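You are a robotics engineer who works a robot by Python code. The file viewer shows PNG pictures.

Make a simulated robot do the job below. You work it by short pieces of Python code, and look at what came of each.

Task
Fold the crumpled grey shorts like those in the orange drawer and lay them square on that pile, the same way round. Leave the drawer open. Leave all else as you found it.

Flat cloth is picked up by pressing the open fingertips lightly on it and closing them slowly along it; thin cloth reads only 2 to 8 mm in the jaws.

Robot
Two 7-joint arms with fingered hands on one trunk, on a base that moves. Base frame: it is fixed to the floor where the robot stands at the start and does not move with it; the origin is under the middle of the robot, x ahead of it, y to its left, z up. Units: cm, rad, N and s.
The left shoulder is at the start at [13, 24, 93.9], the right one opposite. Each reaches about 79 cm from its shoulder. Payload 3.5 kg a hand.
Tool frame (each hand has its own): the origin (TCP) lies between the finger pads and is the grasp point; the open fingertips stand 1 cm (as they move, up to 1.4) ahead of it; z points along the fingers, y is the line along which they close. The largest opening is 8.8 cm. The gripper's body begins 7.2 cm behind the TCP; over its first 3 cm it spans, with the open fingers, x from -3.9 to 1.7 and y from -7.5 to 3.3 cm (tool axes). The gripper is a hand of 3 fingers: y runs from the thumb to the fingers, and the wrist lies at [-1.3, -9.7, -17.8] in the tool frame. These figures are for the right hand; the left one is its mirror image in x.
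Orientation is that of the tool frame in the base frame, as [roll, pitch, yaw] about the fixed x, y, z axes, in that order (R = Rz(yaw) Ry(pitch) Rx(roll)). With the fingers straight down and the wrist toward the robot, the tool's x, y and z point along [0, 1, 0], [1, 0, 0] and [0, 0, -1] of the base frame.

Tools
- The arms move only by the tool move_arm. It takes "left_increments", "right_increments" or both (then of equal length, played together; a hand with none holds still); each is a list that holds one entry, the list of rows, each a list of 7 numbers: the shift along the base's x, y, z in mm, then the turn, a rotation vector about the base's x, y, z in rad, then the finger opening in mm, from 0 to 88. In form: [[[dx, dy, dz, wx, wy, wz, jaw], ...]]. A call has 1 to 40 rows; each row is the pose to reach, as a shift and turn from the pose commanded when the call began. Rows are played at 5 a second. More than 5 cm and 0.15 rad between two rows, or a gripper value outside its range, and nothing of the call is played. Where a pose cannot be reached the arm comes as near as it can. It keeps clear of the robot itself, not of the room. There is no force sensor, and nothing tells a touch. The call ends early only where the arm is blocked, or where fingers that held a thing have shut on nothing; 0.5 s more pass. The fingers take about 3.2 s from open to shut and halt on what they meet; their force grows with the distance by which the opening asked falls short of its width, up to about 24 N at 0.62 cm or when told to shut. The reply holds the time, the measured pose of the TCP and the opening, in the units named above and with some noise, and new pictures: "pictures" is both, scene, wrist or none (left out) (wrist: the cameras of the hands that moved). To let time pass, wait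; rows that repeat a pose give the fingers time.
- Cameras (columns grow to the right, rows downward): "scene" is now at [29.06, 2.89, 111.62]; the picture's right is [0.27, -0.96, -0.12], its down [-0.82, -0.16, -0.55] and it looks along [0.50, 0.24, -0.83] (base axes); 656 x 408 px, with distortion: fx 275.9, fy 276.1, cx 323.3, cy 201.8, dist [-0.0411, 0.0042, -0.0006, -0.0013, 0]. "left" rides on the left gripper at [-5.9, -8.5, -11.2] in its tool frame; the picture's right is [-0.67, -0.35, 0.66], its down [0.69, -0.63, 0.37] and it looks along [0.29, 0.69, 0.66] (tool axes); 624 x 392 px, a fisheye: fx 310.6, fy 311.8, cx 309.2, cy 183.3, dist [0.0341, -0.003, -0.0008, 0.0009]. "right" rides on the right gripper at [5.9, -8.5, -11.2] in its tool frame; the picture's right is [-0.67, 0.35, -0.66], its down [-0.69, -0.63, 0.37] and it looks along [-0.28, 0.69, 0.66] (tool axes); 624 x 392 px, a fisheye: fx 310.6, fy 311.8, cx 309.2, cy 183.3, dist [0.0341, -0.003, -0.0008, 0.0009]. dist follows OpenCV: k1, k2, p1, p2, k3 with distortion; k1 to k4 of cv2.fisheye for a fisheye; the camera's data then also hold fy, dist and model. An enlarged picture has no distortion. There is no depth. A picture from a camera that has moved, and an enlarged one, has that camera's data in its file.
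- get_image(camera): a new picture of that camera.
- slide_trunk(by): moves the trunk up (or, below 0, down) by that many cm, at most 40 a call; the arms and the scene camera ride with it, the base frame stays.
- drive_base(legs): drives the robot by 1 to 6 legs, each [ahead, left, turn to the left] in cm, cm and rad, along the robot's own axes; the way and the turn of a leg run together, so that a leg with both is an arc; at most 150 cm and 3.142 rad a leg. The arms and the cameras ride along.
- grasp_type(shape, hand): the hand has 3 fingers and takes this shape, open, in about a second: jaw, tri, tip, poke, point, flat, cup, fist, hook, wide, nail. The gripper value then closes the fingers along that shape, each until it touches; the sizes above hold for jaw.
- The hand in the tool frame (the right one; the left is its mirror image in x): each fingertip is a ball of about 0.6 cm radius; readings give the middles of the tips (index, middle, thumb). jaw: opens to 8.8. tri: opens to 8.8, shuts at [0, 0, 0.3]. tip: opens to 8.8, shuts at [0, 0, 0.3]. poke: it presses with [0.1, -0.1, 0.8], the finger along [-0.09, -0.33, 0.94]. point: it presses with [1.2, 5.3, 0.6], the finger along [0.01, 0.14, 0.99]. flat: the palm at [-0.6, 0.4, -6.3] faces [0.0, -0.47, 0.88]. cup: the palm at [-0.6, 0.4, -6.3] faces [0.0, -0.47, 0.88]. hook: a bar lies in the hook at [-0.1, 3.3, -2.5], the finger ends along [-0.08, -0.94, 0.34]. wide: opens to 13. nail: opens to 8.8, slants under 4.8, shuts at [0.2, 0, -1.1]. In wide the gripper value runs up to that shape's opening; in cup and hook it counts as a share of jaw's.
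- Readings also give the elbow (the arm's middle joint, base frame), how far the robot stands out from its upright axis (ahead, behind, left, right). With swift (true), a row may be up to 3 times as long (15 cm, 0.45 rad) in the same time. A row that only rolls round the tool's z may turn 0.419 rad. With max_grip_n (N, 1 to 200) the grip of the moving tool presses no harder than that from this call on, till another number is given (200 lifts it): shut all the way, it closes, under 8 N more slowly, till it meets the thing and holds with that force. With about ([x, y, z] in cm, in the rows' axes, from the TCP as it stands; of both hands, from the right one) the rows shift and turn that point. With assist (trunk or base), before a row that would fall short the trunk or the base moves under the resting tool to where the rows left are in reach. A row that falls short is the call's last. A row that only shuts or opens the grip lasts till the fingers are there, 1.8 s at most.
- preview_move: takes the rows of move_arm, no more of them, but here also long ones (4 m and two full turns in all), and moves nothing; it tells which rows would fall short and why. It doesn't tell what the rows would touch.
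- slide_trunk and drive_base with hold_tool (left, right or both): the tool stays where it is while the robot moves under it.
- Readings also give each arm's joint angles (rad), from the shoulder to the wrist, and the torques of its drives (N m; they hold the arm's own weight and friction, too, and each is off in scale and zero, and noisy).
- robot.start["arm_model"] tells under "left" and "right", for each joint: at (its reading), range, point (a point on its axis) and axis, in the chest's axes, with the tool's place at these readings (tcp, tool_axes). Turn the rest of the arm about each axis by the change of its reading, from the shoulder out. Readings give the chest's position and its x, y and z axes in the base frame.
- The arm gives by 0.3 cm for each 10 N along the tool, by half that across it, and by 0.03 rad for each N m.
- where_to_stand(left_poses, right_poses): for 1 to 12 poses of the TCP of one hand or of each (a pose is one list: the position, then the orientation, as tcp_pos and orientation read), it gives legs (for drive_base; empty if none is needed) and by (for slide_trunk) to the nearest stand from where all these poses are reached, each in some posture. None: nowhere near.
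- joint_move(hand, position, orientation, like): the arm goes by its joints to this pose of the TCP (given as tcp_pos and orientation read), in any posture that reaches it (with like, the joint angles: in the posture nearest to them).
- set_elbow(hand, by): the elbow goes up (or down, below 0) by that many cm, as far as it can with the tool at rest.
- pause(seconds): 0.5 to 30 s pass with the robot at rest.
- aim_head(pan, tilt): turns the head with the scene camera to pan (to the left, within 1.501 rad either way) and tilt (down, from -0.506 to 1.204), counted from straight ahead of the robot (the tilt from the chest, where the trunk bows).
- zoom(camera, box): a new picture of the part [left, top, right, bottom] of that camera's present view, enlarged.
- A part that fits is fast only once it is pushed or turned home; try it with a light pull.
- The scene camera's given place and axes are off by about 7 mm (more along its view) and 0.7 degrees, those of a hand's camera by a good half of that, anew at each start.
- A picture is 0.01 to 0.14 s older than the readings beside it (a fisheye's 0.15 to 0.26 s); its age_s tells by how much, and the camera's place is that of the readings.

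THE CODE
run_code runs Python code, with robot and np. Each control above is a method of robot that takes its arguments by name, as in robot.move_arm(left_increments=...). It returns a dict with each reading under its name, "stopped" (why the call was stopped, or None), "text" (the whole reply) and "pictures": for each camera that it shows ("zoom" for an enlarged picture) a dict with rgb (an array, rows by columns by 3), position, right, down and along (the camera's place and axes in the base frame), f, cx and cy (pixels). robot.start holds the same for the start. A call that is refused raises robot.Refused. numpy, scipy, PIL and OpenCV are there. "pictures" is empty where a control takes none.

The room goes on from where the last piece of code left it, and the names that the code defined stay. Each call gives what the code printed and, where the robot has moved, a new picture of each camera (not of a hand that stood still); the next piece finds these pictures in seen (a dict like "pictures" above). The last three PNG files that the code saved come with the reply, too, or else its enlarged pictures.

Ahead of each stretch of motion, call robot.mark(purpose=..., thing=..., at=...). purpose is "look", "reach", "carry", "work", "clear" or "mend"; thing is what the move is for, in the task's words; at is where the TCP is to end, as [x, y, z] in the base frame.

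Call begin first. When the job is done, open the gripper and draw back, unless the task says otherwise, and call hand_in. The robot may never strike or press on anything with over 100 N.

Request:
begin()

```text
The code runs in /workdir/runs/start0.
t: 0.0
left_tcp_pos: [44.98, 33.47, 89.84]
left_orientation: [-3.14, 0.002, 1.571]
left_gripper_width: 8.78
left_shape: jaw
left_fingertips: [[-0.51, 4.87, 0.22], [0.86, 4.92, 0.23], [0.03, -5.05, 0.16]]
left_joint angles: [0.099, 1.621, 0.888, 2.349, 2.091, -1.827, 1.412]
left_joint torques: [3.12, 7.98, 4.96, -2.07, -0.24, -0.01, 0.1]
left_elbow: [16.8, 53.9, 96.61]
right_tcp_pos: [55.72, -12.85, 86.24]
right_orientation: [-3.14, 0.002, 1.571]
right_gripper_width: 8.76
right_shape: jaw
right_fingertips: [[0.51, 4.82, 0.2], [-0.92, 5.08, 0.24], [0.02, -4.94, 0.05]]
right_joint angles: [1.983, 1.223, -1.192, 2.171, -2.508, 1.827, -2.295]
right_joint torques: [8.89, 3.1, 5.38, -0.48, -0.38, -0.49, 0.06]
right_elbow: [38.4, -41.9, 102.4]
trunk travel left (down, up): [-5.6, 39.9]
robot x, y, heading: [-0.04, 0.21, -0.005]
stands out: [62.0, 25.0, 61.0, 48.0]
chest position: [9.63, 0.07, 95.45]
chest axes: [[0.913, -0.0003, -0.4079], [0.0, 1.0, -0.0007], [0.4079, 0.0007, 0.913]]
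head pan, tilt: [0.298, 0.585]
at 0 s; pictures: scene, right, left
```

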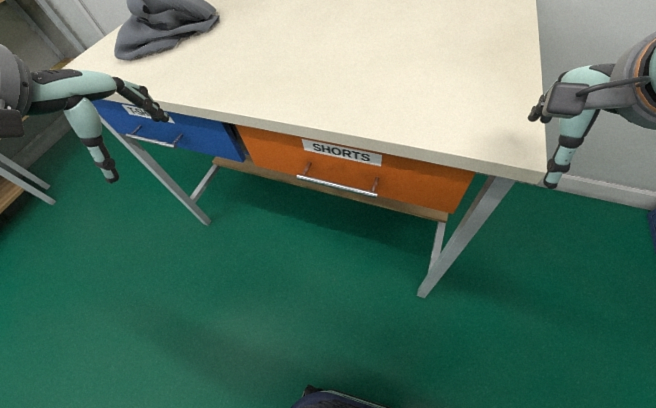

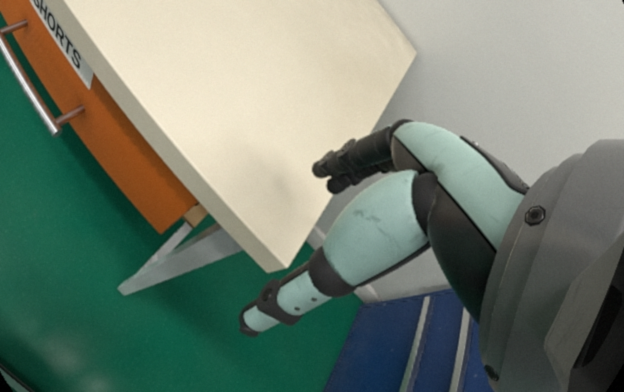

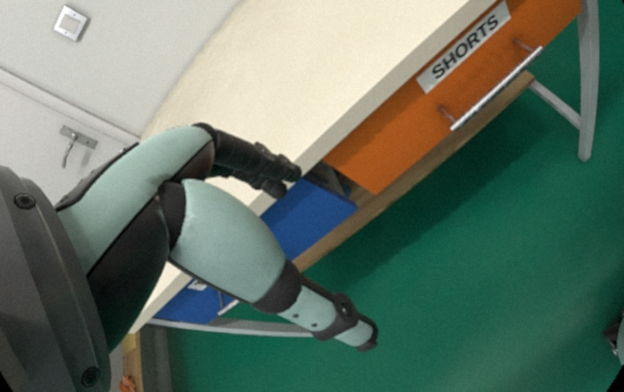

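```python
import pprint, os
s=robot.start
for k,v in s.items():
    if k=='pictures':
        for c,p in v.items():
            print(c,{kk:(vv if kk!='rgb' else vv.shape) for kk,vv in p.items()})
    elif k!='text':
        print(k); pprint.pprint(v)
print([m for m in dir(robot) if not m.startswith('_')])
```

```text
stopped
None
t
0.0
left_tcp_pos
[44.98, 33.47, 89.84]
left_orientation
[-3.14, 0.002, 1.571]
left_gripper_width
8.78
left_shape
'jaw'
left_fingertips
[[-0.51, 4.87, 0.22], [0.86, 4.92, 0.23], [0.03, -5.05, 0.16]]
left_joint angles
[0.099, 1.621, 0.888, 2.349, 2.091, -1.827, 1.412]
left_joint torques
[3.12, 7.98, 4.96, -2.07, -0.24, -0.01, 0.1]
left_elbow
[16.8, 53.9, 96.61]
right_tcp_pos
[55.72, -12.85, 86.24]
right_orientation
[-3.14, 0.002, 1.571]
right_gripper_width
8.76
right_shape
'jaw'
right_fingertips
[[0.51, 4.82, 0.2], [-0.92, 5.08, 0.24], [0.02, -4.94, 0.05]]
right_joint angles
[1.983, 1.223, -1.192, 2.171, -2.508, 1.827, -2.295]
right_joint torques
[8.89, 3.1, 5.38, -0.48, -0.38, -0.49, 0.06]
right_elbow
[38.4, -41.9, 102.4]
trunk travel left (down, up)
[-5.6, 39.9]
robot x, y, heading
[-0.04, 0.21, -0.005]
stands out
[62.0, 25.0, 61.0, 48.0]
chest position
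[9.63, 0.07, 95.45]
chest axes
[[0.913, -0.0003, -0.4079], [0.0, 1.0, -0.0007], [0.4079, 0.0007, 0.913]]
head pan, tilt
[0.298, 0.585]
scene {'position': array([ 29.06,   2.89, 111.62]), 'right': array([ 0.2682, -0.956 , -0.1191]), 'down': array([-0.8218, -0.1625, -0.5461]), 'along': array([ 0.5027,  0.2444, -0.8292]), 'f': 275.9, 'cx': 323.3, 'cy': 201.8, 'fy': 276.1, 'dist': array([-0.0411,  0.0042, -0.0006, -0.0013,  0.    ]), 'model': 'radial', 'age_s': 0.117, 'rgb': (408, 656, 3)}
right {'position': array([47.24, -7.04, 97.54]), 'right': array([ 0.3485, -0.6698,  0.6557]), 'down': array([-0.6309, -0.6849, -0.3645]), 'along': array([ 0.6932, -0.2867, -0.6613]), 'f': 310.6, 'cx': 309.2, 'cy': 183.3, 'fy': 311.8, 'dist': array([ 0.0341, -0.003 , -0.0008,  0.0009]), 'model': 'fisheye', 'age_s': 0.218, 'rgb': (392, 624, 3)}
left {'position': array([ 36.37,  27.56, 101.06]), 'right': array([-0.35  , -0.6701, -0.6545]), 'down': array([-0.629 ,  0.6859, -0.3659]), 'along': array([ 0.6941,  0.2836, -0.6616]), 'f': 310.6, 'cx': 309.2, 'cy': 183.3, 'fy': 311.8, 'dist': array([ 0.0341, -0.003 , -0.0008,  0.0009]), 'model': 'fisheye', 'age_s': 0.166, 'rgb': (392, 624, 3)}
arm_model
{'left': {'at': [0.09948,
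                 1.62124,
                 0.88785,
                 2.34956,
                 2.09125,
                 -1.82666,
                 1.41267],
          'axis': [[0.0016, -0.9551, -0.2962],
                   [0.9946, -0.0291, 0.0993],
                   [-0.024, -0.9983, -0.0524],
                   [0.8351, 0.0088, -0.55],
                   [-0.3743, 0.7418, -0.5564],
                   [-0.8497, -0.1365, -0.5093],
                   [-0.8768, -0.0004, 0.4808]],
          'point': [[3.53, 17.23, 0.0],
                    [3.73, 23.97, 0.01],
                    [3.94, 32.99, 0.49],
                    [6.04, 53.87, 4.0],
                    [10.62, 49.02, 10.89],
                    [17.9, 34.6, 21.71],
                    [22.72, 34.6, 19.06]],
          'range': [[-1.15192, 2.96706],
                    [-0.40143, 2.56563],
                    [-2.56563, 2.56563],
                    [0.03491, 2.51327],
                    [-2.86234, 2.86234],
                    [-2.86234, 2.86234],
                    [-3.00197, 3.00197]],
          'slides': [False, False, False, False, False, False, False],
          'tcp': [34.04, 33.33, 9.47],
          'tool_axes': [[-0.0003, 1.0, 0.0002],
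                        [0.9117, 0.0002, 0.4109],
                        [0.4109, 0.0003, -0.9117]]},
 'right': {'at': [1.98287,
                  1.2233,
                  -1.19171,
                  2.17189,
                  -2.50769,
                  1.82684,
                  -2.29511],
           'axis': [[-0.0011, -0.9555, 0.2949],
                    [0.4045, -0.2701, -0.8737],
                    [0.5508, -0.6908, 0.4685],
                    [-0.646, 0.0027, 0.7633],
                    [0.1244, 0.987, 0.1018],
                    [0.1267, 0.5742, -0.8088],
                    [0.8767, 0.0002, -0.481]],
           'point': [[3.54, -17.37, -0.02],
                     [5.36, -23.29, 2.65],
                     [10.33, -29.53, 6.88],
                     [23.47, -42.0, 18.04],
                     [26.78, -33.44, 20.81],
                     [29.2, -14.25, 22.79],
                     [34.02, -14.25, 20.15]],
           'range': [[-1.15192, 2.96706],
                     [-0.40143, 2.56563],
                     [-2.56563, 2.56563],
                     [0.03491, 2.51327],
                     [-2.86234, 2.86234],
                     [-2.86234, 2.86234],
                     [-3.00197, 3.00197]],
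           'slides': [False, False, False, False, False, False, False],
           'tcp': [45.34, -12.98, 10.56],
           'tool_axes': [[0.0001, 1.0, 0.0005],
                         [0.9118, -0.0003, 0.4107],
                         [0.4107, 0.0004, -0.9118]]}}
['Refused', 'start']
at 0 s; pictures: none, as the robot has not moved
```

```python
import cv2, json
from PIL import Image
from scipy.spatial.transform import Rotation as Rot
np.set_printoptions(precision=2,suppress=True)
def ray(p,u,v):
    K=np.array([[p['f'],0,p['cx']],[0,p.get('fy',p['f']),p['cy']],[0,0,1.]])
    pt=np.array([[[u,v]]],float)
    m=p.get('model')
    if m=='fisheye':
        x,y=cv2.fisheye.undistortPoints(pt,K,np.array(p['dist'],float))[0,0]
    elif m=='radial':
        x,y=cv2.undistortPoints(pt,K,np.array(p['dist'],float))[0,0]
    else:
        x,y=(u-K[0,2])/K[0,0],(v-K[1,2])/K[1,1]
    d=x*np.array(p['right'])+y*np.array(p['down'])+np.array(p['along'])
    return np.array(p['position'],float),d/np.linalg.norm(d)
def onz(p,u,v,z):
    o,d=ray(p,u,v); return o+d*(z-o[2])/d[2]
def proj(p,P):
    P=np.atleast_2d(np.array(P,float))-np.array(p['position'])
    C=np.stack([P@p['right'],P@p['down'],P@p['along']],1)
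    K=np.array([[p['f'],0,p['cx']],[0,p.get('fy',p['f']),p['cy']],[0,0,1.]])
    m=p.get('model')
    if m=='fisheye':
        uv=cv2.fisheye.projectPoints(C[None],np.zeros(3),np.zeros(3),K,np.array(p['dist'],float))[0][0]
    elif m=='radial':
        uv=cv2.projectPoints(C,np.zeros(3),np.zeros(3),K,np.array(p['dist'],float))[0][:,0]
    else:
        uv=np.stack([K[0,0]*C[:,0]/C[:,2]+K[0,2],K[1,1]*C[:,1]/C[:,2]+K[1,2]],1)
    return uv
def tri(*obs):
    A=np.zeros((3,3));b=np.zeros(3)
    rs=[ray(*o) for o in obs]
    for o,d in rs:
        M=np.eye(3)-np.outer(d,d);A+=M;b+=M@o
    X=np.linalg.solve(A,b)
    return X,[round(float(np.linalg.norm(np.cross(X-o,d))),2) for o,d in rs]
def save(p,name,s=1):
    im=p['rgb'] if isinstance(p,dict) else p
    if s!=1: im=cv2.resize(im,None,fx=s,fy=s,interpolation=cv2.INTER_CUBIC)
    Image.fromarray(np.asarray(im,np.uint8)).save(name)
S0=robot.start['pictures']
z1=robot.zoom(camera='scene',box=[90,0,250,100])
z2=robot.zoom(camera='scene',box=[220,110,490,240])
print(z1['text']); print({k:(v if k!='rgb' else v.shape) for k,v in z1['pictures']['zoom'].items()})
```

```text
3.79 times; it has an f, cx and cy of its own
{'position': array([ 29.06,   2.89, 111.62]), 'right': array([ 0.27, -0.96, -0.12]), 'down': array([-0.82, -0.16, -0.55]), 'along': array([ 0.5 ,  0.24, -0.83]), 'f': 1046.5, 'cx': 930.1, 'cy': 800.2, 'age_s': 0.117, 'rgb': (412, 656, 3)}
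at 0 s; pictures: 002_zoom.png, 003_zoom.png
```

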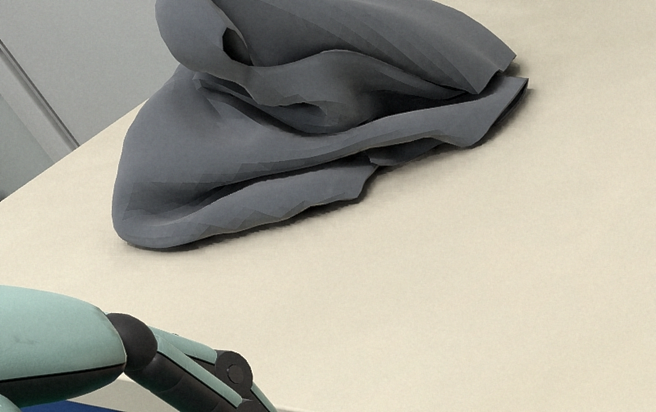

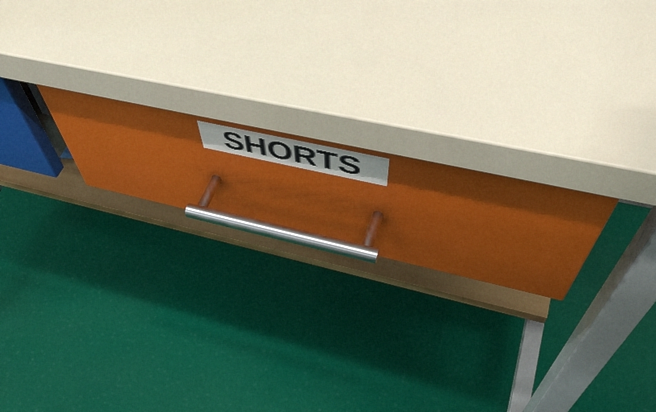

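```python
z3=robot.zoom(camera='left',box=[400,0,600,160])
z4=robot.zoom(camera='right',box=[0,0,200,160])
z5=robot.zoom(camera='right',box=[130,160,330,320])
Z1,Z2,Z3,Z4,Z5=[z['pictures']['zoom'] for z in (z1,z2,z3,z4,z5)]
```

```text
at 0 s; pictures: 004_zoom.png, 005_zoom.png, 006_zoom.png
```

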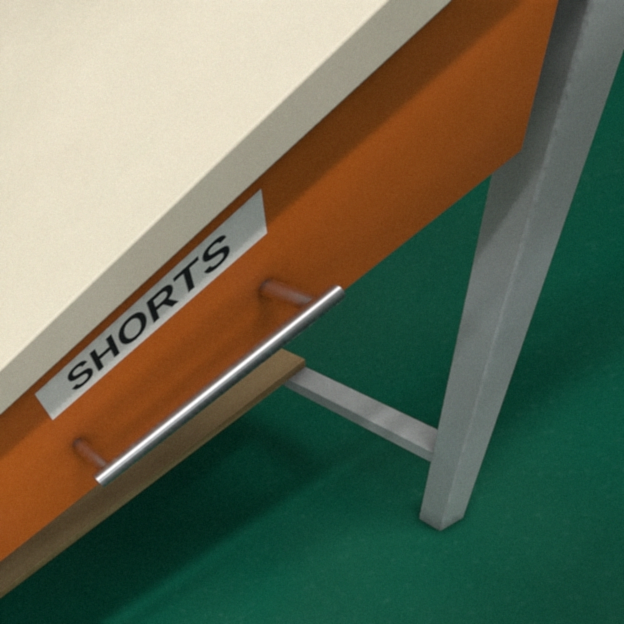

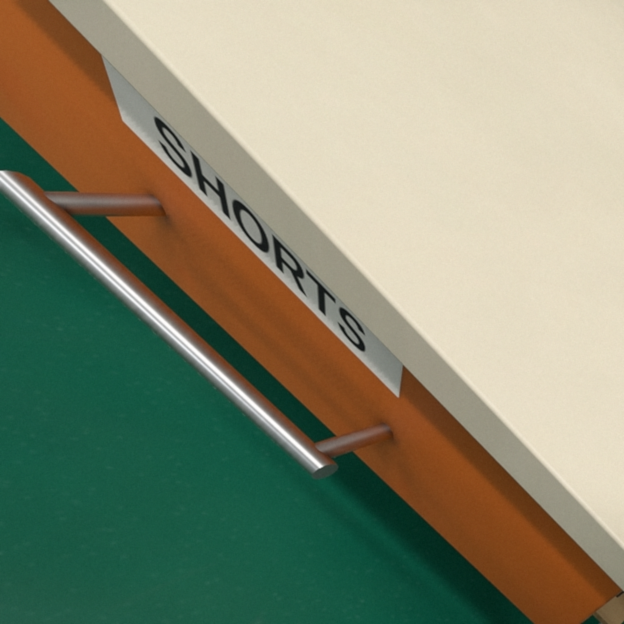

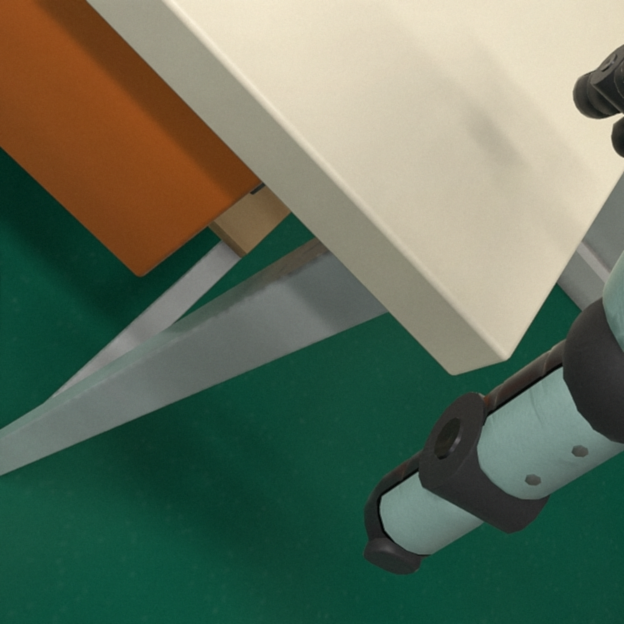

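```python
print('hL',tri((Z2,187,210),(Z3,100,480),(Z4,0,180)))
print('hL2',tri((Z2,187,210),(Z3,100,480)))
print('hR',tri((Z2,377,256),(Z3,341,290),(Z4,325,470)))
print('postL',tri((Z2,217,178),(Z3,80,443),(Z4,160,206)))
print('postR',tri((Z2,379,214),(Z3,266,288),(Z4,390,431)))
print('label BR',tri((Z2,387,186),(Z3,267,233),(Z4,399,397)))
print('label BL',tri((Z2,203,147),(Z3,53,420),(Z4,123,121)))
print('drawer BR',tri((Z2,563,300),(Z3,523,149),(Z5,141,276)))
z6=robot.zoom(camera='scene',box=[460,110,620,230]);Z6=z6['pictures']['zoom']
sc=S0['scene']
print('floor', onz(sc,421,297,0), onz(sc,209,226,0))
```

```text
hL (array([59.12, 21.49, 68.97]), [0.83, 0.49, 0.43])
hL2 (array([58.17, 21.5 , 70.44]), [0.48, 0.48])
hR (array([57.56,  5.51, 69.17]), [0.64, 0.54, 0.35])
postL (array([63.12, 20.14, 68.66]), [0.86, 0.6, 0.39])
postR (array([61.67,  6.1 , 68.8 ]), [0.71, 0.53, 0.32])
label BR (array([61.49,  5.66, 72.66]), [0.64, 0.42, 0.31])
label BL (array([63.18, 20.75, 72.34]), [0.84, 0.49, 0.42])
drawer BR (array([59.9 , -8.82, 63.73]), [0.44, 0.47, 0.21])
floor [ 61.85 -13.4    0.  ] [71.99 87.62  0.  ]
at 0 s; pictures: 007_zoom.png
```

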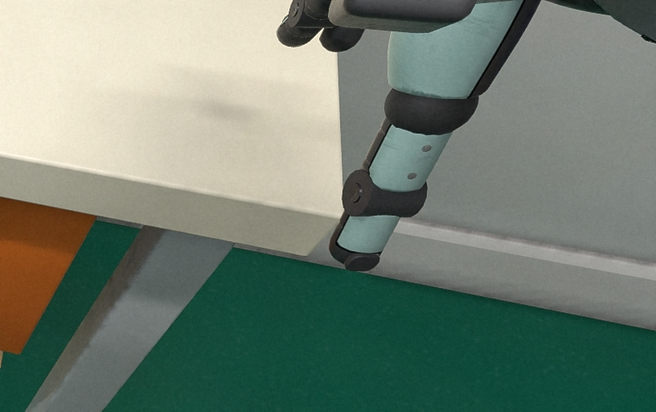

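```python
print('corner top',tri((Z6,341,218),(Z5,506,358)))
print('corner bot',tri((Z6,308,255),(Z5,453,375)))
def Rm(o): return Rot.from_euler('xyz',o).as_matrix()
def tips(r,h):
    R=Rm(r[h+'_orientation']);return np.array(r[h+'_tcp_pos'])+np.array(r[h+'_fingertips'])@R.T
for h in ('left','right'):
    T=tips(robot.start,h);print(h,T);print(proj(sc,T)); print('own',proj(S0[h],T))
print(proj(Z6,tips(robot.start,'right')))
print(proj(Z5,tips(robot.start,'right')))
for z in (77,78,79,80):
  print(z,[onz(sc,u,v,z) for u,v in [(62,68),(540,170),(537,0),(300,122)]], onz(S0['right'],415,55,z))
```

```text
corner top (array([ 56.6 , -15.18,  82.2 ]), [0.03, 0.03])
corner bot (array([ 56.75, -15.31,  79.71]), [0.01, 0.01])
left [[49.85 32.96 89.61]
 [49.9  34.33 89.6 ]
 [39.93 33.5  89.69]]
[[168.07 126.56]
 [160.18 125.51]
 [117.07 184.94]]
own [[295.   173.41]
 [280.15 188.68]
 [363.61 330.98]]
right [[ 60.54 -12.34  86.03]
 [ 60.8  -13.77  85.99]
 [ 50.78 -12.83  86.2 ]]
[[532.69 125.81]
 [544.86 125.91]
 [550.13 188.25]]
own [[320.   173.69]
 [336.36 187.61]
 [251.79 328.77]]
[[294.33  60.16]
 [337.4   59.78]
 [354.01 269.15]]
[[594.09 105.53]
 [637.55 142.29]
 [400.97 546.18]]
77 [array([ 80.87, 103.58,  77.  ]), array([ 61.89, -17.59,  77.  ]), array([121.02, -24.97,  77.  ]), array([66.69, 22.4 , 77.  ])] [137.33 -25.58  77.  ]
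78 [array([ 79.37, 100.67,  78.  ]), array([ 60.94, -17.  ,  78.  ]), array([118.36, -24.17,  78.  ]), array([65.6 , 21.84, 78.  ])] [132.94 -24.68  78.  ]
79 [array([77.88, 97.76, 79.  ]), array([ 59.99, -16.41,  79.  ]), array([115.71, -23.36,  79.  ]), array([64.51, 21.27, 79.  ])] [128.55 -23.78  79.  ]
80 [array([76.38, 94.85, 80.  ]), array([ 59.05, -15.82,  80.  ]), array([113.05, -22.56,  80.  ]), array([63.43, 20.71, 80.  ])] [124.17 -22.87  80.  ]
at 0 s; pictures: none, as the robot has not moved
```

```python
robot.mark(purpose="look",thing="grey shorts and table",at=[55.7,-12.9,86.2])
r=robot.aim_head(pan=0.6,tilt=0.2)
S1=r['pictures']['scene']; print(r['text'])
save(S1,'s1.png',2)
```

```text
t: 1.3
left_tcp_pos: [45.02, 33.5, 89.85]
left_orientation: [-3.14, 0.002, 1.571]
left_gripper_width: 8.78
left_shape: jaw
left_fingertips: [[-0.51, 4.87, 0.22], [0.86, 4.92, 0.23], [0.03, -5.05, 0.16]]
left_joint angles: [0.099, 1.621, 0.887, 2.347, 2.093, -1.826, 1.41]
left_joint torques: [3.34, 7.84, 4.93, -2.1, -0.28, -0.01, 0.07]
left_elbow: [16.8, 53.9, 96.61]
right_tcp_pos: [55.73, -12.81, 86.19]
right_orientation: [-3.14, 0.002, 1.571]
right_gripper_width: 8.78
right_shape: jaw
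right_fingertips: [[0.51, 4.82, 0.2], [-0.92, 5.08, 0.24], [0.02, -4.94, 0.05]]
right_joint angles: [1.983, 1.222, -1.194, 2.171, -2.508, 1.827, -2.295]
right_joint torques: [9.0, 2.94, 5.3, -0.36, -0.38, -0.48, 0.06]
right_elbow: [38.5, -41.9, 102.4]
trunk travel left (down, up): [-5.6, 39.9]
robot x, y, heading: [-0.04, 0.21, -0.005]
stands out: [62.0, 25.0, 61.0, 48.0]
chest position: [9.63, 0.07, 95.45]
chest axes: [[0.913, -0.0003, -0.4079], [0.0, 1.0, -0.0008], [0.4079, 0.0007, 0.913]]
head pan, tilt: [0.599, 0.201]
at 1 s; pictures: scene, s1.png
```

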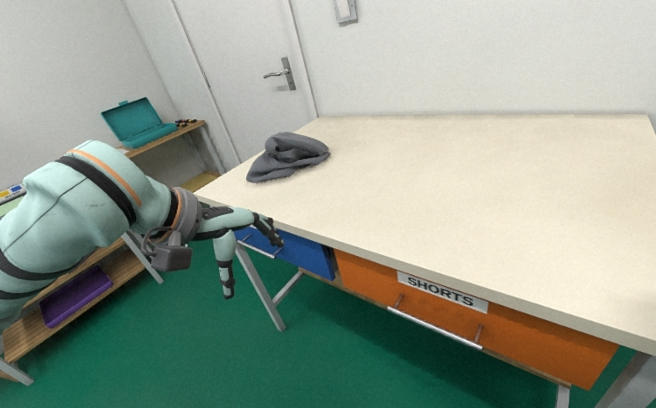

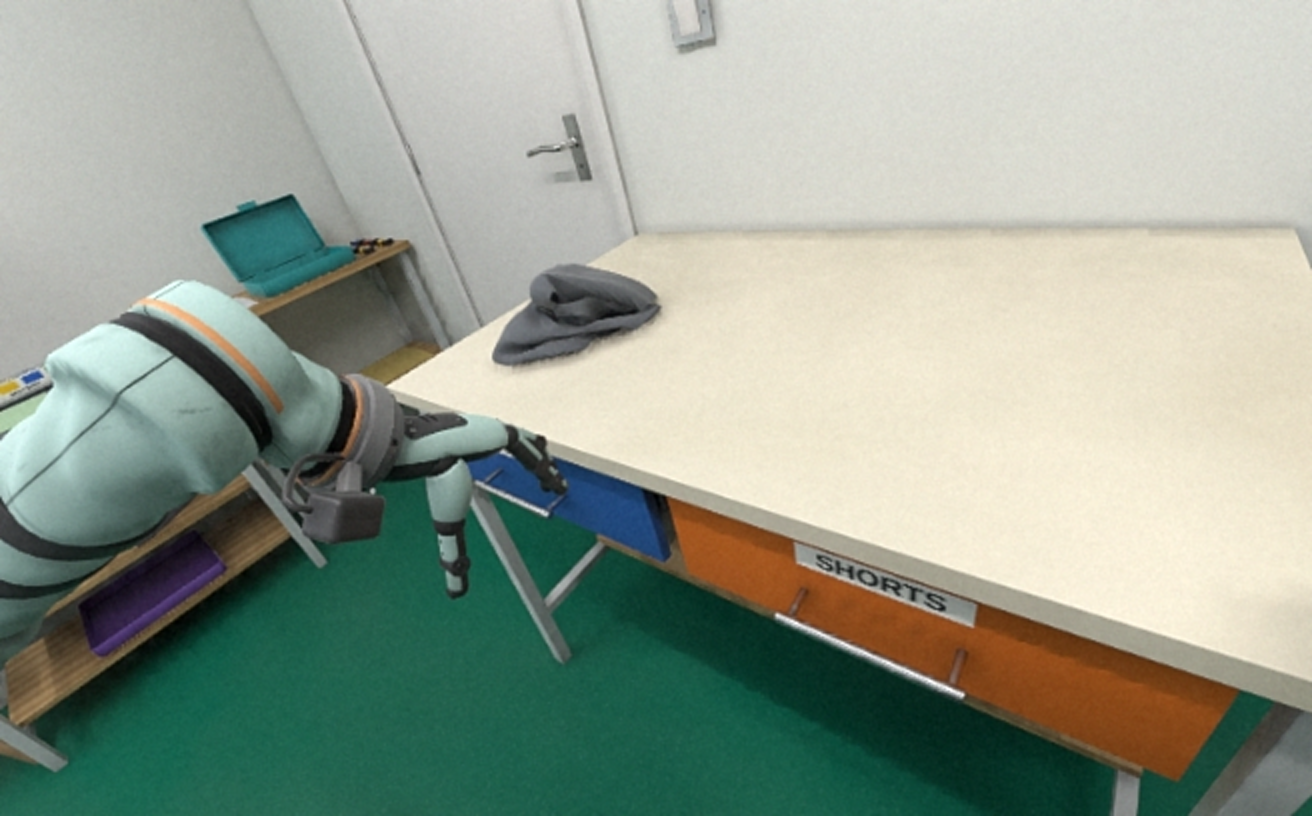

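```python
Za=robot.zoom(camera='scene',box=[230,115,350,195])['pictures']['zoom']
Zb=robot.zoom(camera='scene',box=[370,255,510,360])['pictures']['zoom']
Zc=robot.zoom(camera='scene',box=[200,195,320,310])['pictures']['zoom']
for z in (81,82):
  print(z,[onz(S1,u/2,v/2,z) for u,v in [(388,386),(637,235),(1297,231),(1300,680),(500,365),(660,310)]])
print(S1['position'],S1['right'],S1['down'],S1['along'])
```

```text
81 [array([69.23, 91.91, 81.  ]), array([140.03,  86.84,  81.  ]), array([127.08, -23.51,  81.  ]), array([57.9 , -9.62, 81.  ]), array([78.75, 73.98, 81.  ]), array([99.41, 56.  , 81.  ])]
82 [array([68.09, 89.41, 82.  ]), array([136.83,  84.48,  82.  ]), array([124.25, -22.66,  82.  ]), array([57.09, -9.17, 82.  ]), array([77.33, 72.  , 82.  ]), array([97.39, 54.54, 82.  ])]
[ 29.9    5.79 115.43] [ 0.51 -0.83 -0.23] [-0.55 -0.11 -0.83] [ 0.66  0.55 -0.51]
at 1 s; pictures: 010_zoom.png, 011_zoom.png, 012_zoom.png
```

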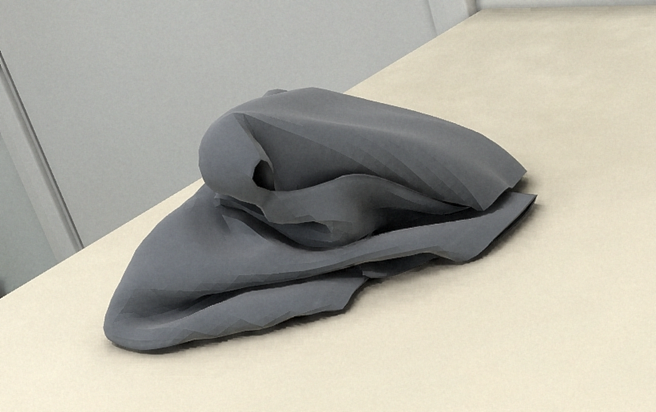

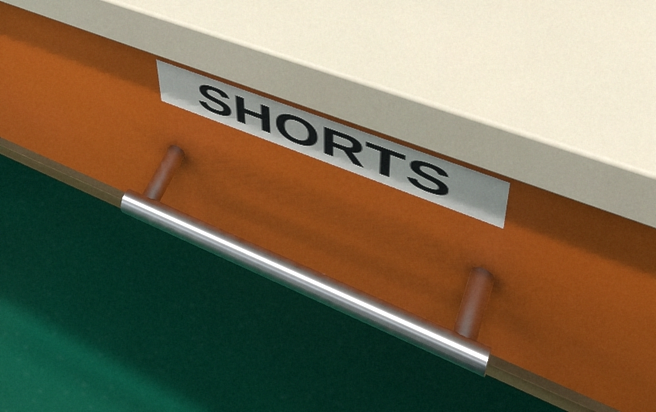

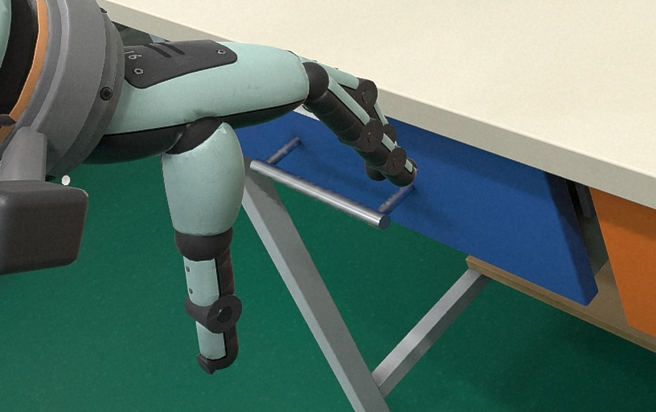

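```python
from scipy.optimize import least_squares
CAL={'scene':np.zeros(6),'left':np.zeros(6),'right':np.zeros(6)}
def corr(p,cam,c=None):
    c=CAL[cam] if c is None else c
    R=np.stack([p['right'],p['down'],p['along']],1)
    U,_,Vt=np.linalg.svd(R);R=U@Vt
    R2=R@Rot.from_rotvec(c[:3]).as_matrix()
    q=dict(p);q['position']=np.array(p['position'])+R@c[3:];q['right'],q['down'],q['along']=R2.T
    return q
OBS={} # name -> list of (pic,cam,u,v)
KNOWN={}
def add(n,*o): OBS.setdefault(n,[]).extend(o)
add('hL',(Z2,'scene',187,210),(Z3,'left',100,480),(Zb,'scene',124,201))
add('hR',(Z2,'scene',377,256),(Z3,'left',341,290),(Z4,'right',325,470),(Zb,'scene',488,363))
add('pL',(Z2,'scene',217,178),(Z3,'left',80,443),(Z4,'right',160,206),(Zb,'scene',177,153))
add('pR',(Z2,'scene',379,214),(Z3,'left',266,288),(Z4,'right',390,431),(Zb,'scene',482,276))
add('lBR',(Z2,'scene',387,186),(Z3,'left',267,233),(Z4,'right',399,397),(Zb,'scene',503,228))
add('lBL',(Z2,'scene',203,147),(Z3,'left',53,420),(Z4,'right',123,121),(Zb,'scene',162,101))
add('dBR',(Z2,'scene',563,300),(Z3,'left',523,149),(Z5,'right',141,276),(S1,'scene',590,389.5))
add('cT',(Z6,'scene',341,218),(Z5,'right',506,358))
add('cB',(Z6,'scene',308,255),(Z5,'right',453,375))
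add('far',(S1,'scene',648.3,115),(S0['right'],'right',415,55))
TR=tips(robot.start,'right');TL=tips(r,'left')
for n,P,o in [('ri',TR[0],[(Z6,'scene',295,33),(Z5,'right',597,97)]),('rm',TR[1],[(Z6,'scene',340,37)]),('rt',TR[2],[(Z6,'scene',356,255),(Z5,'right',396,548)]),
              ('li',TL[0],[(Zc,'scene',403,172)]),('lt',TL[2],[(Zc,'scene',217,357)])]:
    add(n,*o);KNOWN[n]=(P,0.25)
def bundle(verbose=True):
    names=list(OBS)
    X0=[KNOWN[n][0] if n in KNOWN else tri(*[(corr(p,c),u,v) for p,c,u,v in OBS[n]])[0] for n in names]
    cams=['scene','left','right']
    def f(x):
        C={c:x[6*i:6*i+6] for i,c in enumerate(cams)};res=[]
        for c in cams:
            k=1 if c=='scene' else 0.55
            res+=list(C[c][:3]/(0.0122*k*0.7))+list(C[c][3:]/(np.array([.5,.5,.8])*k))
        for i,n in enumerate(names):
            X=x[18+3*i:21+3*i]
            if n in KNOWN: res+=list((X-KNOWN[n][0])/KNOWN[n][1])
            for p,c,u,v in OBS[n]:
                res+=list((proj(corr(p,c,C[c]),X)[0]-[u,v])/p['f']/0.002)
        return np.array(res)
    s=least_squares(f,np.concatenate([CAL[c] for c in cams]+X0),loss='soft_l1')
    for i,c in enumerate(cams): CAL[c]=s.x[6*i:6*i+6]
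    PT={n:s.x[18+3*i:21+3*i] for i,n in enumerate(names)}
    if verbose:
        for c in cams: print(c,np.degrees(CAL[c][:3]),CAL[c][3:])
        print('rms',np.sqrt(np.mean(s.fun**2)))
        for n in names: print(n,PT[n])
    return PT
PT=bundle()
```

```text
scene [-0.46 -0.16 -0.04] [0.47 0.45 0.47]
left [ 0.   -0.14  0.09] [-0.11  0.11  0.59]
right [-0.01  0.04 -0.06] [-0.04  0.07 -0.43]
rms 0.485550903042892
hL [59.02 21.69 68.62]
hR [57.63  5.63 68.44]
pL [63.08 20.34 68.15]
pR [61.77  6.27 68.03]
lBR [61.58  5.84 71.98]
lBL [63.06 20.91 71.91]
dBR [60.25 -9.02 62.52]
cT [ 57.99 -16.57  79.59]
cB [ 57.77 -16.43  77.38]
far [129.93 -24.06  78.9 ]
ri [ 60.67 -12.28  86.08]
rm [ 60.78 -13.75  85.96]
rt [ 50.45 -12.79  86.2 ]
li [50.21 32.91 89.7 ]
lt [40.05 33.43 89.62]
at 1 s; pictures: none, as the robot has not moved
```

```python
from scipy.spatial.transform import Slerp
from scipy.interpolate import PchipInterpolator, CubicSpline
LAST=dict(r)
CMD={}
def upd(r,sync=()):
    global LAST
    LAST=dict(LAST); LAST.update({k:v for k,v in r.items() if k not in('pictures',)})
    for h in sync: CMD[h]=[np.array(LAST[h+'_tcp_pos'],float),Rm(LAST[h+'_orientation']),CMD[h][2] if h in CMD else 88.]
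    return r
upd(r,('left','right'))
def brief(r=None):
    r=r or LAST
    print('t',r.get('t'),'stopped',r.get('stopped'))
    for h in('left','right'):
        print(h,r[h+'_tcp_pos'],r[h+'_orientation'],'w',r[h+'_gripper_width'],'q',r[h+'_joint angles'],'elb',r[h+'_elbow'])
    print('base',r['robot x, y, heading'],'trunk',r['trunk travel left (down, up)'],'chest',r['chest position'],'out',r['stands out'])
def ori(yaw,a=np.pi/2,roll=0):
    # yaw: horizontal direction of thumb->fingers (tool y) ; a: dip of tool z below horizontal; roll: lean about that direction
    n=np.array([np.cos(yaw),np.sin(yaw),0]);up=np.array([0,0,1.])
    z=n*np.cos(a)-up*np.sin(a);y=n*np.sin(a)+up*np.cos(a)
    R=np.stack([np.cross(y,z),y,z],1)
    return Rot.from_rotvec(n*roll).as_matrix()@R
def rpy(R): return list(Rot.from_matrix(R).as_euler('xyz'))
def torows(h,poses):
    p0,R0,_=CMD[h]
    return [[*map(float,(np.array(p)-p0)*10),*map(float,Rot.from_matrix(R@R0.T).as_rotvec()),float(j)] for p,R,j in poses]
def interp(start,wps,ns,smooth=True):
    # wps: list of (p,R,jaw); ns: rows per leg
    P=[start]+list(wps);t=np.concatenate([[0],np.cumsum(ns)]);T=np.arange(1,t[-1]+1)
    pos=np.array([w[0] for w in P],float)
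    pp=PchipInterpolator(t,pos)(T) if (smooth and len(P)>2) else np.stack([np.interp(T,t,pos[:,i]) for i in range(3)],1)
    RR=Slerp(t,Rot.from_matrix([w[1] for w in P]))(T).as_matrix()
    jj=np.interp(T,t,[w[2] for w in P])
    return list(zip(pp,RR,jj))
def legs(start,wps,step=3.5,ang=0.12):
    P=[start]+list(wps);ns=[]
    for a,b in zip(P[:-1],P[1:]):
        ns.append(int(max(1,np.ceil(np.linalg.norm(np.array(b[0])-a[0])/step),np.ceil(Rot.from_matrix(b[1]@a[1].T).magnitude()/ang))))
    return ns
def plan(left=None,right=None,step=3.5,ang=0.12,ns=None,smooth=True):
    W={h:w for h,w in(('left',left),('right',right)) if w}
    if ns is None: ns=np.max([legs(CMD[h],w,step,ang) for h,w in W.items()],0)
    return {h:interp(CMD[h],w,ns,smooth) for h,w in W.items()}
def prev(pl):
    r=robot.preview_move(**{h+'_increments':[torows(h,p)] for h,p in pl.items()});print(r['text']);return r
def play(pl,pictures=None,quiet=False,**kw):
    n=len(next(iter(pl.values())))
    for i in range(0,n,40):
        a={h+'_increments':[torows(h,p[i:i+40])] for h,p in pl.items()}
        if pictures and i+40>=n: a['pictures']=pictures
        r=robot.move_arm(**a,**kw);upd(r)
        for h,p in pl.items(): CMD[h]=list(p[i:i+40][-1])
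        bad=r['stopped'] or any(np.linalg.norm(np.array(r[h+'_tcp_pos'])-CMD[h][0])>1.5 for h in pl)
        if bad:
            print('!!',r['text']);upd(r,tuple(pl));break
    if not quiet: brief(r)
    return r
TH=-0.10; nrm=np.array([np.cos(TH),np.sin(TH),0]); lat=np.array([-np.sin(TH),np.cos(TH),0]); UP=np.array([0,0,1.])
bar=(PT['hL']+PT['hR'])/2
Rh=ori(TH,np.radians(38))
for h in('left','right'):
    tcp=bar-Rh@np.array([0.1 if h=='left' else -0.1,3.3,-2.5])
    w=[(tcp-nrm*9+UP*14,Rh,88),(tcp-nrm*6+UP*4,Rh,88),(tcp+UP*4,Rh,88),(tcp,Rh,88)]+[(tcp-nrm*d,Rh,88) for d in (10,15,20,25,30,35)]
    print(h,tcp);prev({h:w})
```

```text
left [58.25 13.56 64.39]
left hand would fall short: row 1, 2, 3, 4, 5, 6, 7, 8, 9, 10 (row 1: joint 4 at its end (1 is at the shoulder); short by 18.1 cm and 0.716 rad; another posture of the arm reaches the last pose; with assist the robot looks for a place from which the rows are in reach)
left fingertips at the last pose, as now bent (base frame): [[26.4, 16.2, 68.3], [26.6, 17.5, 68.3], [20.3, 17.3, 60.6]]
right [58.27 13.76 64.39]
right hand would fall short: row 1, 2, 3, 4, 5, 6, 7, 8, 9, 10 (row 1: the arm would meet the robot's body; short by 8.4 cm and 0.244 rad; no clear posture reaches the last pose from here; it does with the base -21.2 cm ahead and 21.2 to the left; with assist the robot looks for a place from which the rows are in reach)
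right fingertips at the last pose, as now bent (base frame): [[26.5, 17.3, 68.3], [26.5, 15.9, 68.3], [20.4, 17.5, 60.6]]
at 1 s; pictures: scene
```

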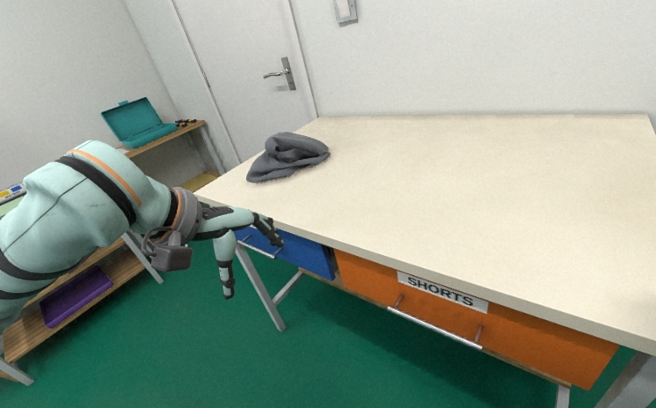

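```python
c1=corr(S1,'scene');c0=corr(sc,'scene')
print('shelf legs',onz(c1,32,384,0),onz(c1,162,283,0),'table legs',onz(c1,282,331,0),onz(c0,421,297,0))
for z in(5,15,25): print('base',onz(c0,307,386,z),onz(c0,385,406,z))
ZT=79.6
print([onz(c1,u/2,v/2,ZT) for u,v in [(388,386),(637,235),(1297,231),(1300,680),(500,365),(660,310)]])
AM=robot.start['arm_model']
def fk(h,q,full=False):
    m=AM[h];R=np.eye(3);t=np.zeros(3);pts=[];ax=[]
    for a,p,q0,qi in zip(m['axis'],m['point'],m['at'],q):
        a=np.array(a);a=a/np.linalg.norm(a);p=np.array(p)
        pts.append(R@p+t);ax.append(R@a)
        Ri=Rot.from_rotvec(a*(qi-q0)).as_matrix()
        t=R@(p-Ri@p)+t;R=R@Ri
    P=R@np.array(m['tcp'])+t;RT=R@np.array(m['tool_axes']).T
    return (P,RT,np.array(pts),np.array(ax)) if full else (P,RT)
def chest(r=None):
    r=r or LAST
    return np.array(r['chest position']),np.array(r['chest axes']).T
for h in('left','right'):
    P,RT,pts,ax=fk(h,LAST[h+'_joint angles'],True);cp,cR=chest()
    print(h,cp+cR@P,cR@RT,cp+pts@cR.T)
tcp=bar-Rh@np.array([-0.1,3.3,-2.5])
for h in('left','right'):
  for a in(38,55):
    R=ori(TH,np.radians(a));t=bar-R@np.array([-0.1,3.3,-2.5])
    ps=[[*map(float,p),*map(float,rpy(R))] for p in [t+UP*4,t,t-nrm*15,t-nrm*33]]
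    print(h,a,robot.where_to_stand(**{h+'_poses':ps})['text'])
```

```text
shelf legs [-12.88 195.96   0.  ] [ 62.78 189.52   0.  ] table legs [71.06 87.31  0.  ] [ 60.74 -13.6    0.  ]
base [21.74 19.37  5.  ] [23.27 -5.84  5.  ]
base [22.43 17.78 15.  ] [23.82 -5.05 15.  ]
base [23.12 16.18 25.  ] [24.36 -4.27 25.  ]
[array([69.11, 92.2 , 79.6 ]), array([138.86,  86.38,  79.6 ]), array([127.67, -23.48,  79.6 ]), array([ 58.5 , -10.03,  79.6 ]), array([78.74, 74.21, 79.6 ]), array([99.42, 56.13, 79.6 ])]
left [44.58 33.43 90.16] [[ 0.  1.  0.]
 [ 1. -0. -0.]
 [-0.  0. -1.]] [[ 12.85  17.3   94.  ]
 [ 13.04  24.04  93.92]
 [ 13.42  33.06  94.26]
 [ 16.77  53.94  96.59]
 [ 23.78  49.12 101.01]
 [ 34.88  34.74 107.94]
 [ 38.19  34.73 103.55]]
right [ 55.34 -12.91  86.53] [[ 0.  1.  0.]
 [ 1. -0. -0.]
 [-0.  0. -1.]] [[ 12.85 -17.3   94.  ]
 [ 15.6  -23.22  95.7 ]
 [ 21.88 -29.45  97.54]
 [ 38.44 -41.89 102.37]
 [ 42.6  -33.33 103.52]
 [ 45.62 -14.14 104.3 ]
 [ 48.93 -14.15  99.91]]
left 38 legs: []
by: 0.0
left 55 legs: [[0.0, 7.5, 0.0]]
by: 0.0
right 38 legs: [[-15.0, 30.0, 0.0]]
by: 0.0
right 55 legs: [[-15.0, 22.5, 0.0]]
by: 0.0
at 1 s; pictures: scene
```

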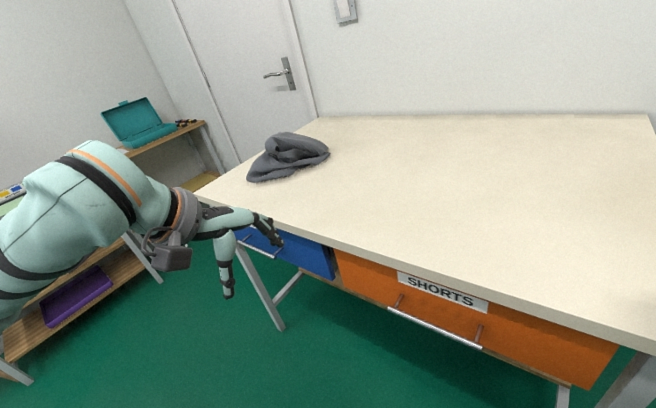

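```python
robot.mark(purpose="reach",thing="orange drawer handle",at=[float(x) for x in tcp])
r=upd(robot.slide_trunk(by=18),('left','right'));brief(r);print(r['chest axes'])
```

```text
t 4.0 stopped None
left [45.12, 33.48, 107.69] [-3.14, 0.0, 1.573] w 8.78 q [-0.077, 2.231, 0.229, 2.121, 1.848, -0.857, 1.096] elb [10.6, 47.5, 133.7]
right [55.81, -12.84, 104.05] [-3.14, 0.002, 1.569] w 8.78 q [1.801, 1.038, -1.487, 1.845, -2.37, 1.433, -2.234] elb [31.7, -39.0, 125.5]
base [-0.04, 0.21, -0.005] trunk [-23.6, 21.9] chest [1.19, 0.09, 115.99] out [62.0, 23.0, 55.0, 46.0]
[[0.9916, -0.0001, -0.1297], [0.0, 1.0, -0.0008], [0.1297, 0.0008, 0.9916]]
at 4 s; pictures: scene, right, left
```

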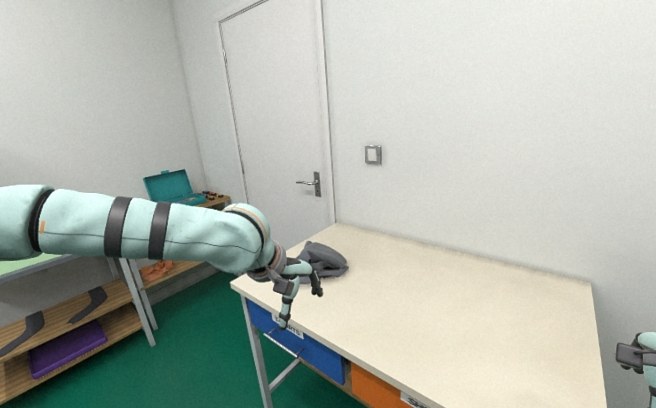

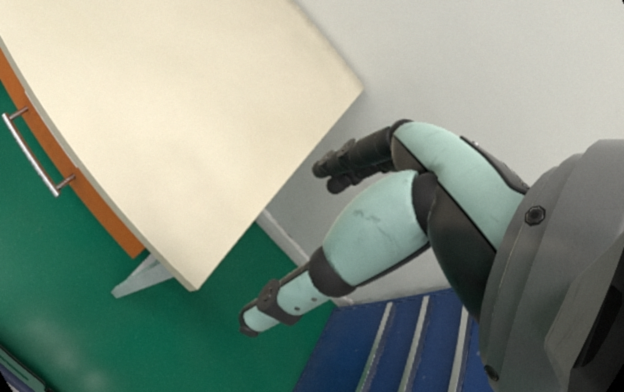

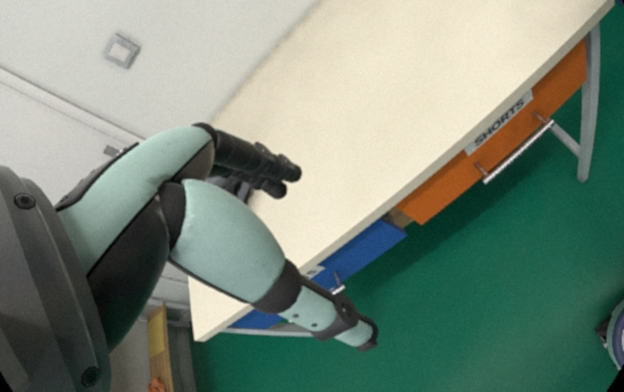

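```python
S2=seen
Zd=robot.zoom(camera='right',box=[0,100,230,310])['pictures']['zoom']
Ze=robot.zoom(camera='left',box=[440,0,624,200])['pictures']['zoom']
Zf=robot.zoom(camera='left',box=[160,240,320,380])['pictures']['zoom']
for a in(40,50):
    R=ori(TH,np.radians(a));t=bar-R@np.array([-0.1,3.3,-2.5])
    ps=[[*map(float,p),*map(float,rpy(R))] for p in [t+UP*4,t,t-nrm*15,t-nrm*35]]
    print(a,robot.where_to_stand(right_poses=ps)['text'])
```

```text
40 legs: [[-7.5, 30.0, 0.0]]
by: -20.0
50 legs: [[-15.0, 7.5, 0.0], [0.0, 0.0, 0.262]]
by: -20.0
at 4 s; pictures: scene, 023_zoom.png, 024_zoom.png, 025_zoom.png
```

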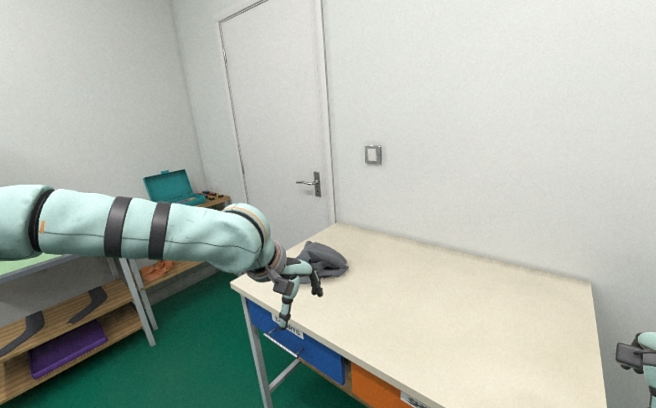

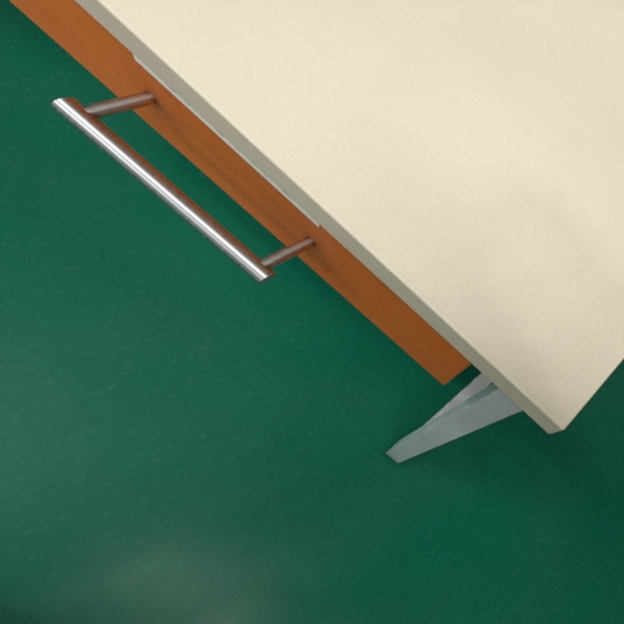

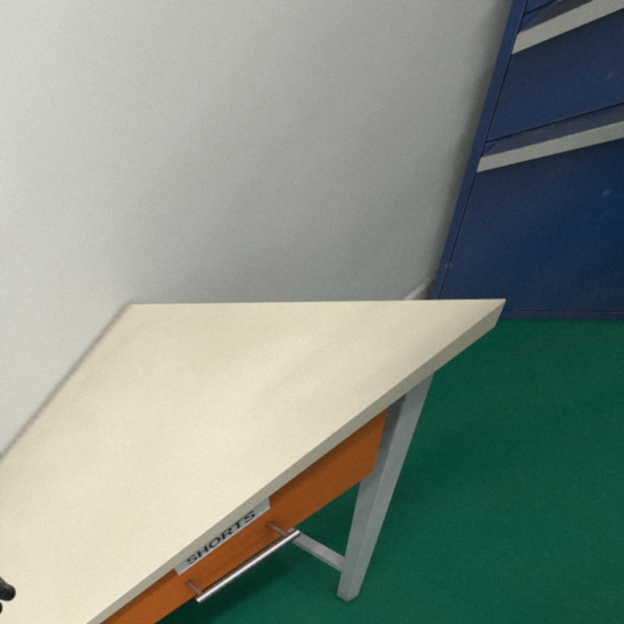

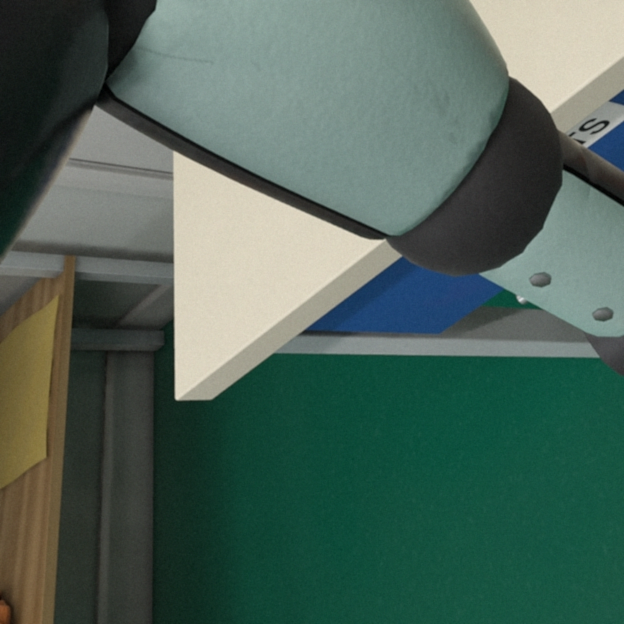

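```python
add('hL',(Zd,'right',57,102),(Ze,'left',197,600))
add('hR',(Zd,'right',266,277),(Ze,'left',298,533))
add('pL',(Zd,'right',154,98));add('pR',(Zd,'right',313,242))
add('dBR',(Zd,'right',444,385),(Ze,'left',373,474))
add('cT',(Zd,'right',564,430),(Ze,'left',506,299))
add('cB',(Zd,'right',549,434),(Ze,'left',494,326))
add('far',(Ze,'left',130,304),(S2['scene'],'scene',591,281),(S2['right'],'right',363,91))
add('cTL',(Zf,'left',176,400),(S2['scene'],'scene',230,282),(S1,'scene',194,193))
add('farL',(S2['scene'],'scene',336,223),(S1,'scene',318.5,117.5))
PT=bundle()
def ik(h,P,R,q0,ch=None,it=60):
    cp,cR=ch or chest();Pl=cR.T@(np.array(P)-cp);Rl=cR.T@R
    lo,hi=np.array(AM[h]['range']).T;q=np.array(q0,float)
    for i in range(it):
        p,Rt,pts,ax=fk(h,q,True)
        e=np.concatenate([Pl-p,20*Rot.from_matrix(Rl@Rt.T).as_rotvec()])
        if np.linalg.norm(e)<0.03:break
        J=np.concatenate([np.cross(ax,p-pts).T,20*ax.T])
        W=np.ones(7)
        for k in range(2):
            Jw=J*W;dq=W*(Jw.T@np.linalg.solve(Jw@Jw.T+1.0*np.eye(6),e))
            W=np.where(((q>=hi-.031)&(dq>0))|((q<=lo+.031)&(dq<0)),0,W)
        dq*=min(1,0.3/max(1e-9,np.abs(dq).max()));q=np.clip(q+dq,lo+.03,hi-.03)
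    return q,np.linalg.norm(e)
def chest_at(x,y,th):
    cp,cR=chest();bx,by,bt=LAST['robot x, y, heading']
    Rz=Rot.from_rotvec([0,0,th-bt]).as_matrix()
    return Rz@(cp-[bx,by,0])+[x,y,0],Rz@cR
def ride(h,x,y,th):
    bx,by,bt=LAST['robot x, y, heading'];Rz=Rot.from_rotvec([0,0,th-bt]).as_matrix()
    return [Rz@(CMD[h][0]-[bx,by,0])+[x,y,0],Rz@CMD[h][1],CMD[h][2]]
def sim(h,start,wps,ch=None,q=None,show=True):
    q=np.array(LAST[h+'_joint angles']) if q is None else q
    cp,cR=ch or chest();prevw=start
    for w in wps:
        emax=0
        for p,R,j in interp(prevw,[w],legs(prevw,[w])):
            q,e=ik(h,p,R,q,ch);emax=max(emax,e)
        pts=cp+fk(h,q,True)[2]@cR.T
        if show:print(np.array(w[0]),'err %.2f'%emax,'q',q,'elbow',pts[3],'wrist',pts[5])
        prevw=w
    return q
bar=(PT['hL']+PT['hR'])/2
Rh=ori(TH,np.radians(48));tcp=bar-Rh@np.array([-0.1,3.3,-2.5])
w=[(tcp-nrm*6+UP*14,Rh,88),(tcp-nrm*2+UP*5,Rh,88),(tcp,Rh,88)]+[(tcp-nrm*d,Rh,88) for d in (10,20,30,35)]
for st in [(8,44,TH),(5,42,TH)]:
    print(st);sim('right',ride('right',*st),w,chest_at(*st))
```

```text
scene [-1.06 -0.04  0.2 ] [0.42 0.11 0.55]
left [-0.28 -0.    0.34] [ 0.04 -0.07  0.48]
right [-0.04 -0.27 -0.24] [-0.05  0.17 -0.39]
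rms 0.8836428333148222
hL [58.81 21.53 68.5 ]
hR [57.37  5.58 68.41]
pL [62.69 20.16 68.19]
pR [61.45  6.18 68.  ]
lBR [61.28  5.77 71.97]
lBL [62.69 20.75 71.94]
dBR [59.93 -9.07 62.41]
cT [ 57.85 -16.57  79.56]
cB [ 57.83 -16.56  76.99]
far [126.01 -23.14  79.48]
ri [ 60.57 -12.29  85.96]
rm [ 60.7  -13.75  85.84]
rt [ 50.33 -12.78  86.24]
li [50.16 32.88 89.66]
lt [40.03 33.46 89.65]
cTL [68.49 91.41 79.17]
farL [133.87  82.7   79.96]
(8, 44, -0.1)
[51.35 14.33 78.39] err 13.98 q [ 1.88  0.28 -2.54  1.9  -2.83  1.67 -0.86] elbow [ 42.81  21.46 119.92] wrist [40.52 29.67 92.49]
[55.33 13.93 69.39] err 14.13 q [ 1.57  0.29 -2.54  1.4  -2.83  1.34 -0.95] elbow [ 42.16  18.2  110.58] wrist [47.01 26.21 83.41]
[57.32 13.73 64.39] err 13.72 q [ 1.34  0.22 -2.54  1.   -2.83  1.15 -0.97] elbow [ 39.68  18.24 103.4 ] wrist [49.21 24.47 77.02]
[47.37 14.73 64.39] err 15.88 q [ 1.46  0.19 -2.54  1.44 -2.83  1.54 -0.93] elbow [ 40.95  20.18 106.3 ] wrist [40.41 29.19 79.03]
[37.42 15.73 64.39] err 18.14 q [ 1.45 -0.07 -2.54  1.7  -2.83  2.1  -0.89] elbow [ 39.09  27.4  104.44] wrist [27.23 36.21 79.8 ]
[27.47 16.72 64.39] err 18.69 q [ 1.41 -0.28 -2.54  1.93 -2.83  2.39 -0.72] elbow [ 35.95  32.9  102.85] wrist [15.55 37.69 83.19]
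[22.5  17.22 64.39] err 18.72 q [ 1.47 -0.37 -2.54  2.09 -2.83  2.36 -0.56] elbow [ 34.94  35.44 103.88] wrist [12.01 36.1  86.58]
(5, 42, -0.1)
[51.35 14.33 78.39] err 12.78 q [ 1.88  0.27 -2.54  1.81 -2.83  1.58 -0.88] elbow [ 39.82  19.57 119.71] wrist [39.98 27.97 92.23]
[55.33 13.93 69.39] err 12.90 q [ 1.55  0.25 -2.54  1.29 -2.83  1.28 -0.95] elbow [ 39.    17.18 109.71] wrist [45.87 25.05 82.94]
[57.32 13.73 64.39] err 12.41 q [ 1.25  0.14 -2.54  0.75 -2.83  1.05 -0.98] elbow [ 35.04  17.81 100.39] wrist [48.18 23.34 75.44]
[47.37 14.73 64.39] err 14.65 q [ 1.45  0.16 -2.54  1.35 -2.83  1.47 -0.94] elbow [ 37.81  18.93 106.  ] wrist [39.34 27.91 78.75]
[37.42 15.73 64.39] err 16.28 q [ 1.49 -0.   -2.54  1.65 -2.83  1.89 -0.87] elbow [ 37.15  23.79 105.94] wrist [28.53 32.92 80.1 ]
[27.47 16.72 64.39] err 17.36 q [ 1.44 -0.28 -2.54  1.84 -2.83  2.34 -0.79] elbow [ 33.22  31.06 103.49] wrist [15.03 36.8  82.01]
[22.5  17.22 64.39] err 17.38 q [ 1.51 -0.37 -2.54  2.04 -2.83  2.31 -0.58] elbow [ 32.28  33.71 104.83] wrist [10.76 34.77 85.82]
at 4 s; pictures: none, as the robot has not moved
```

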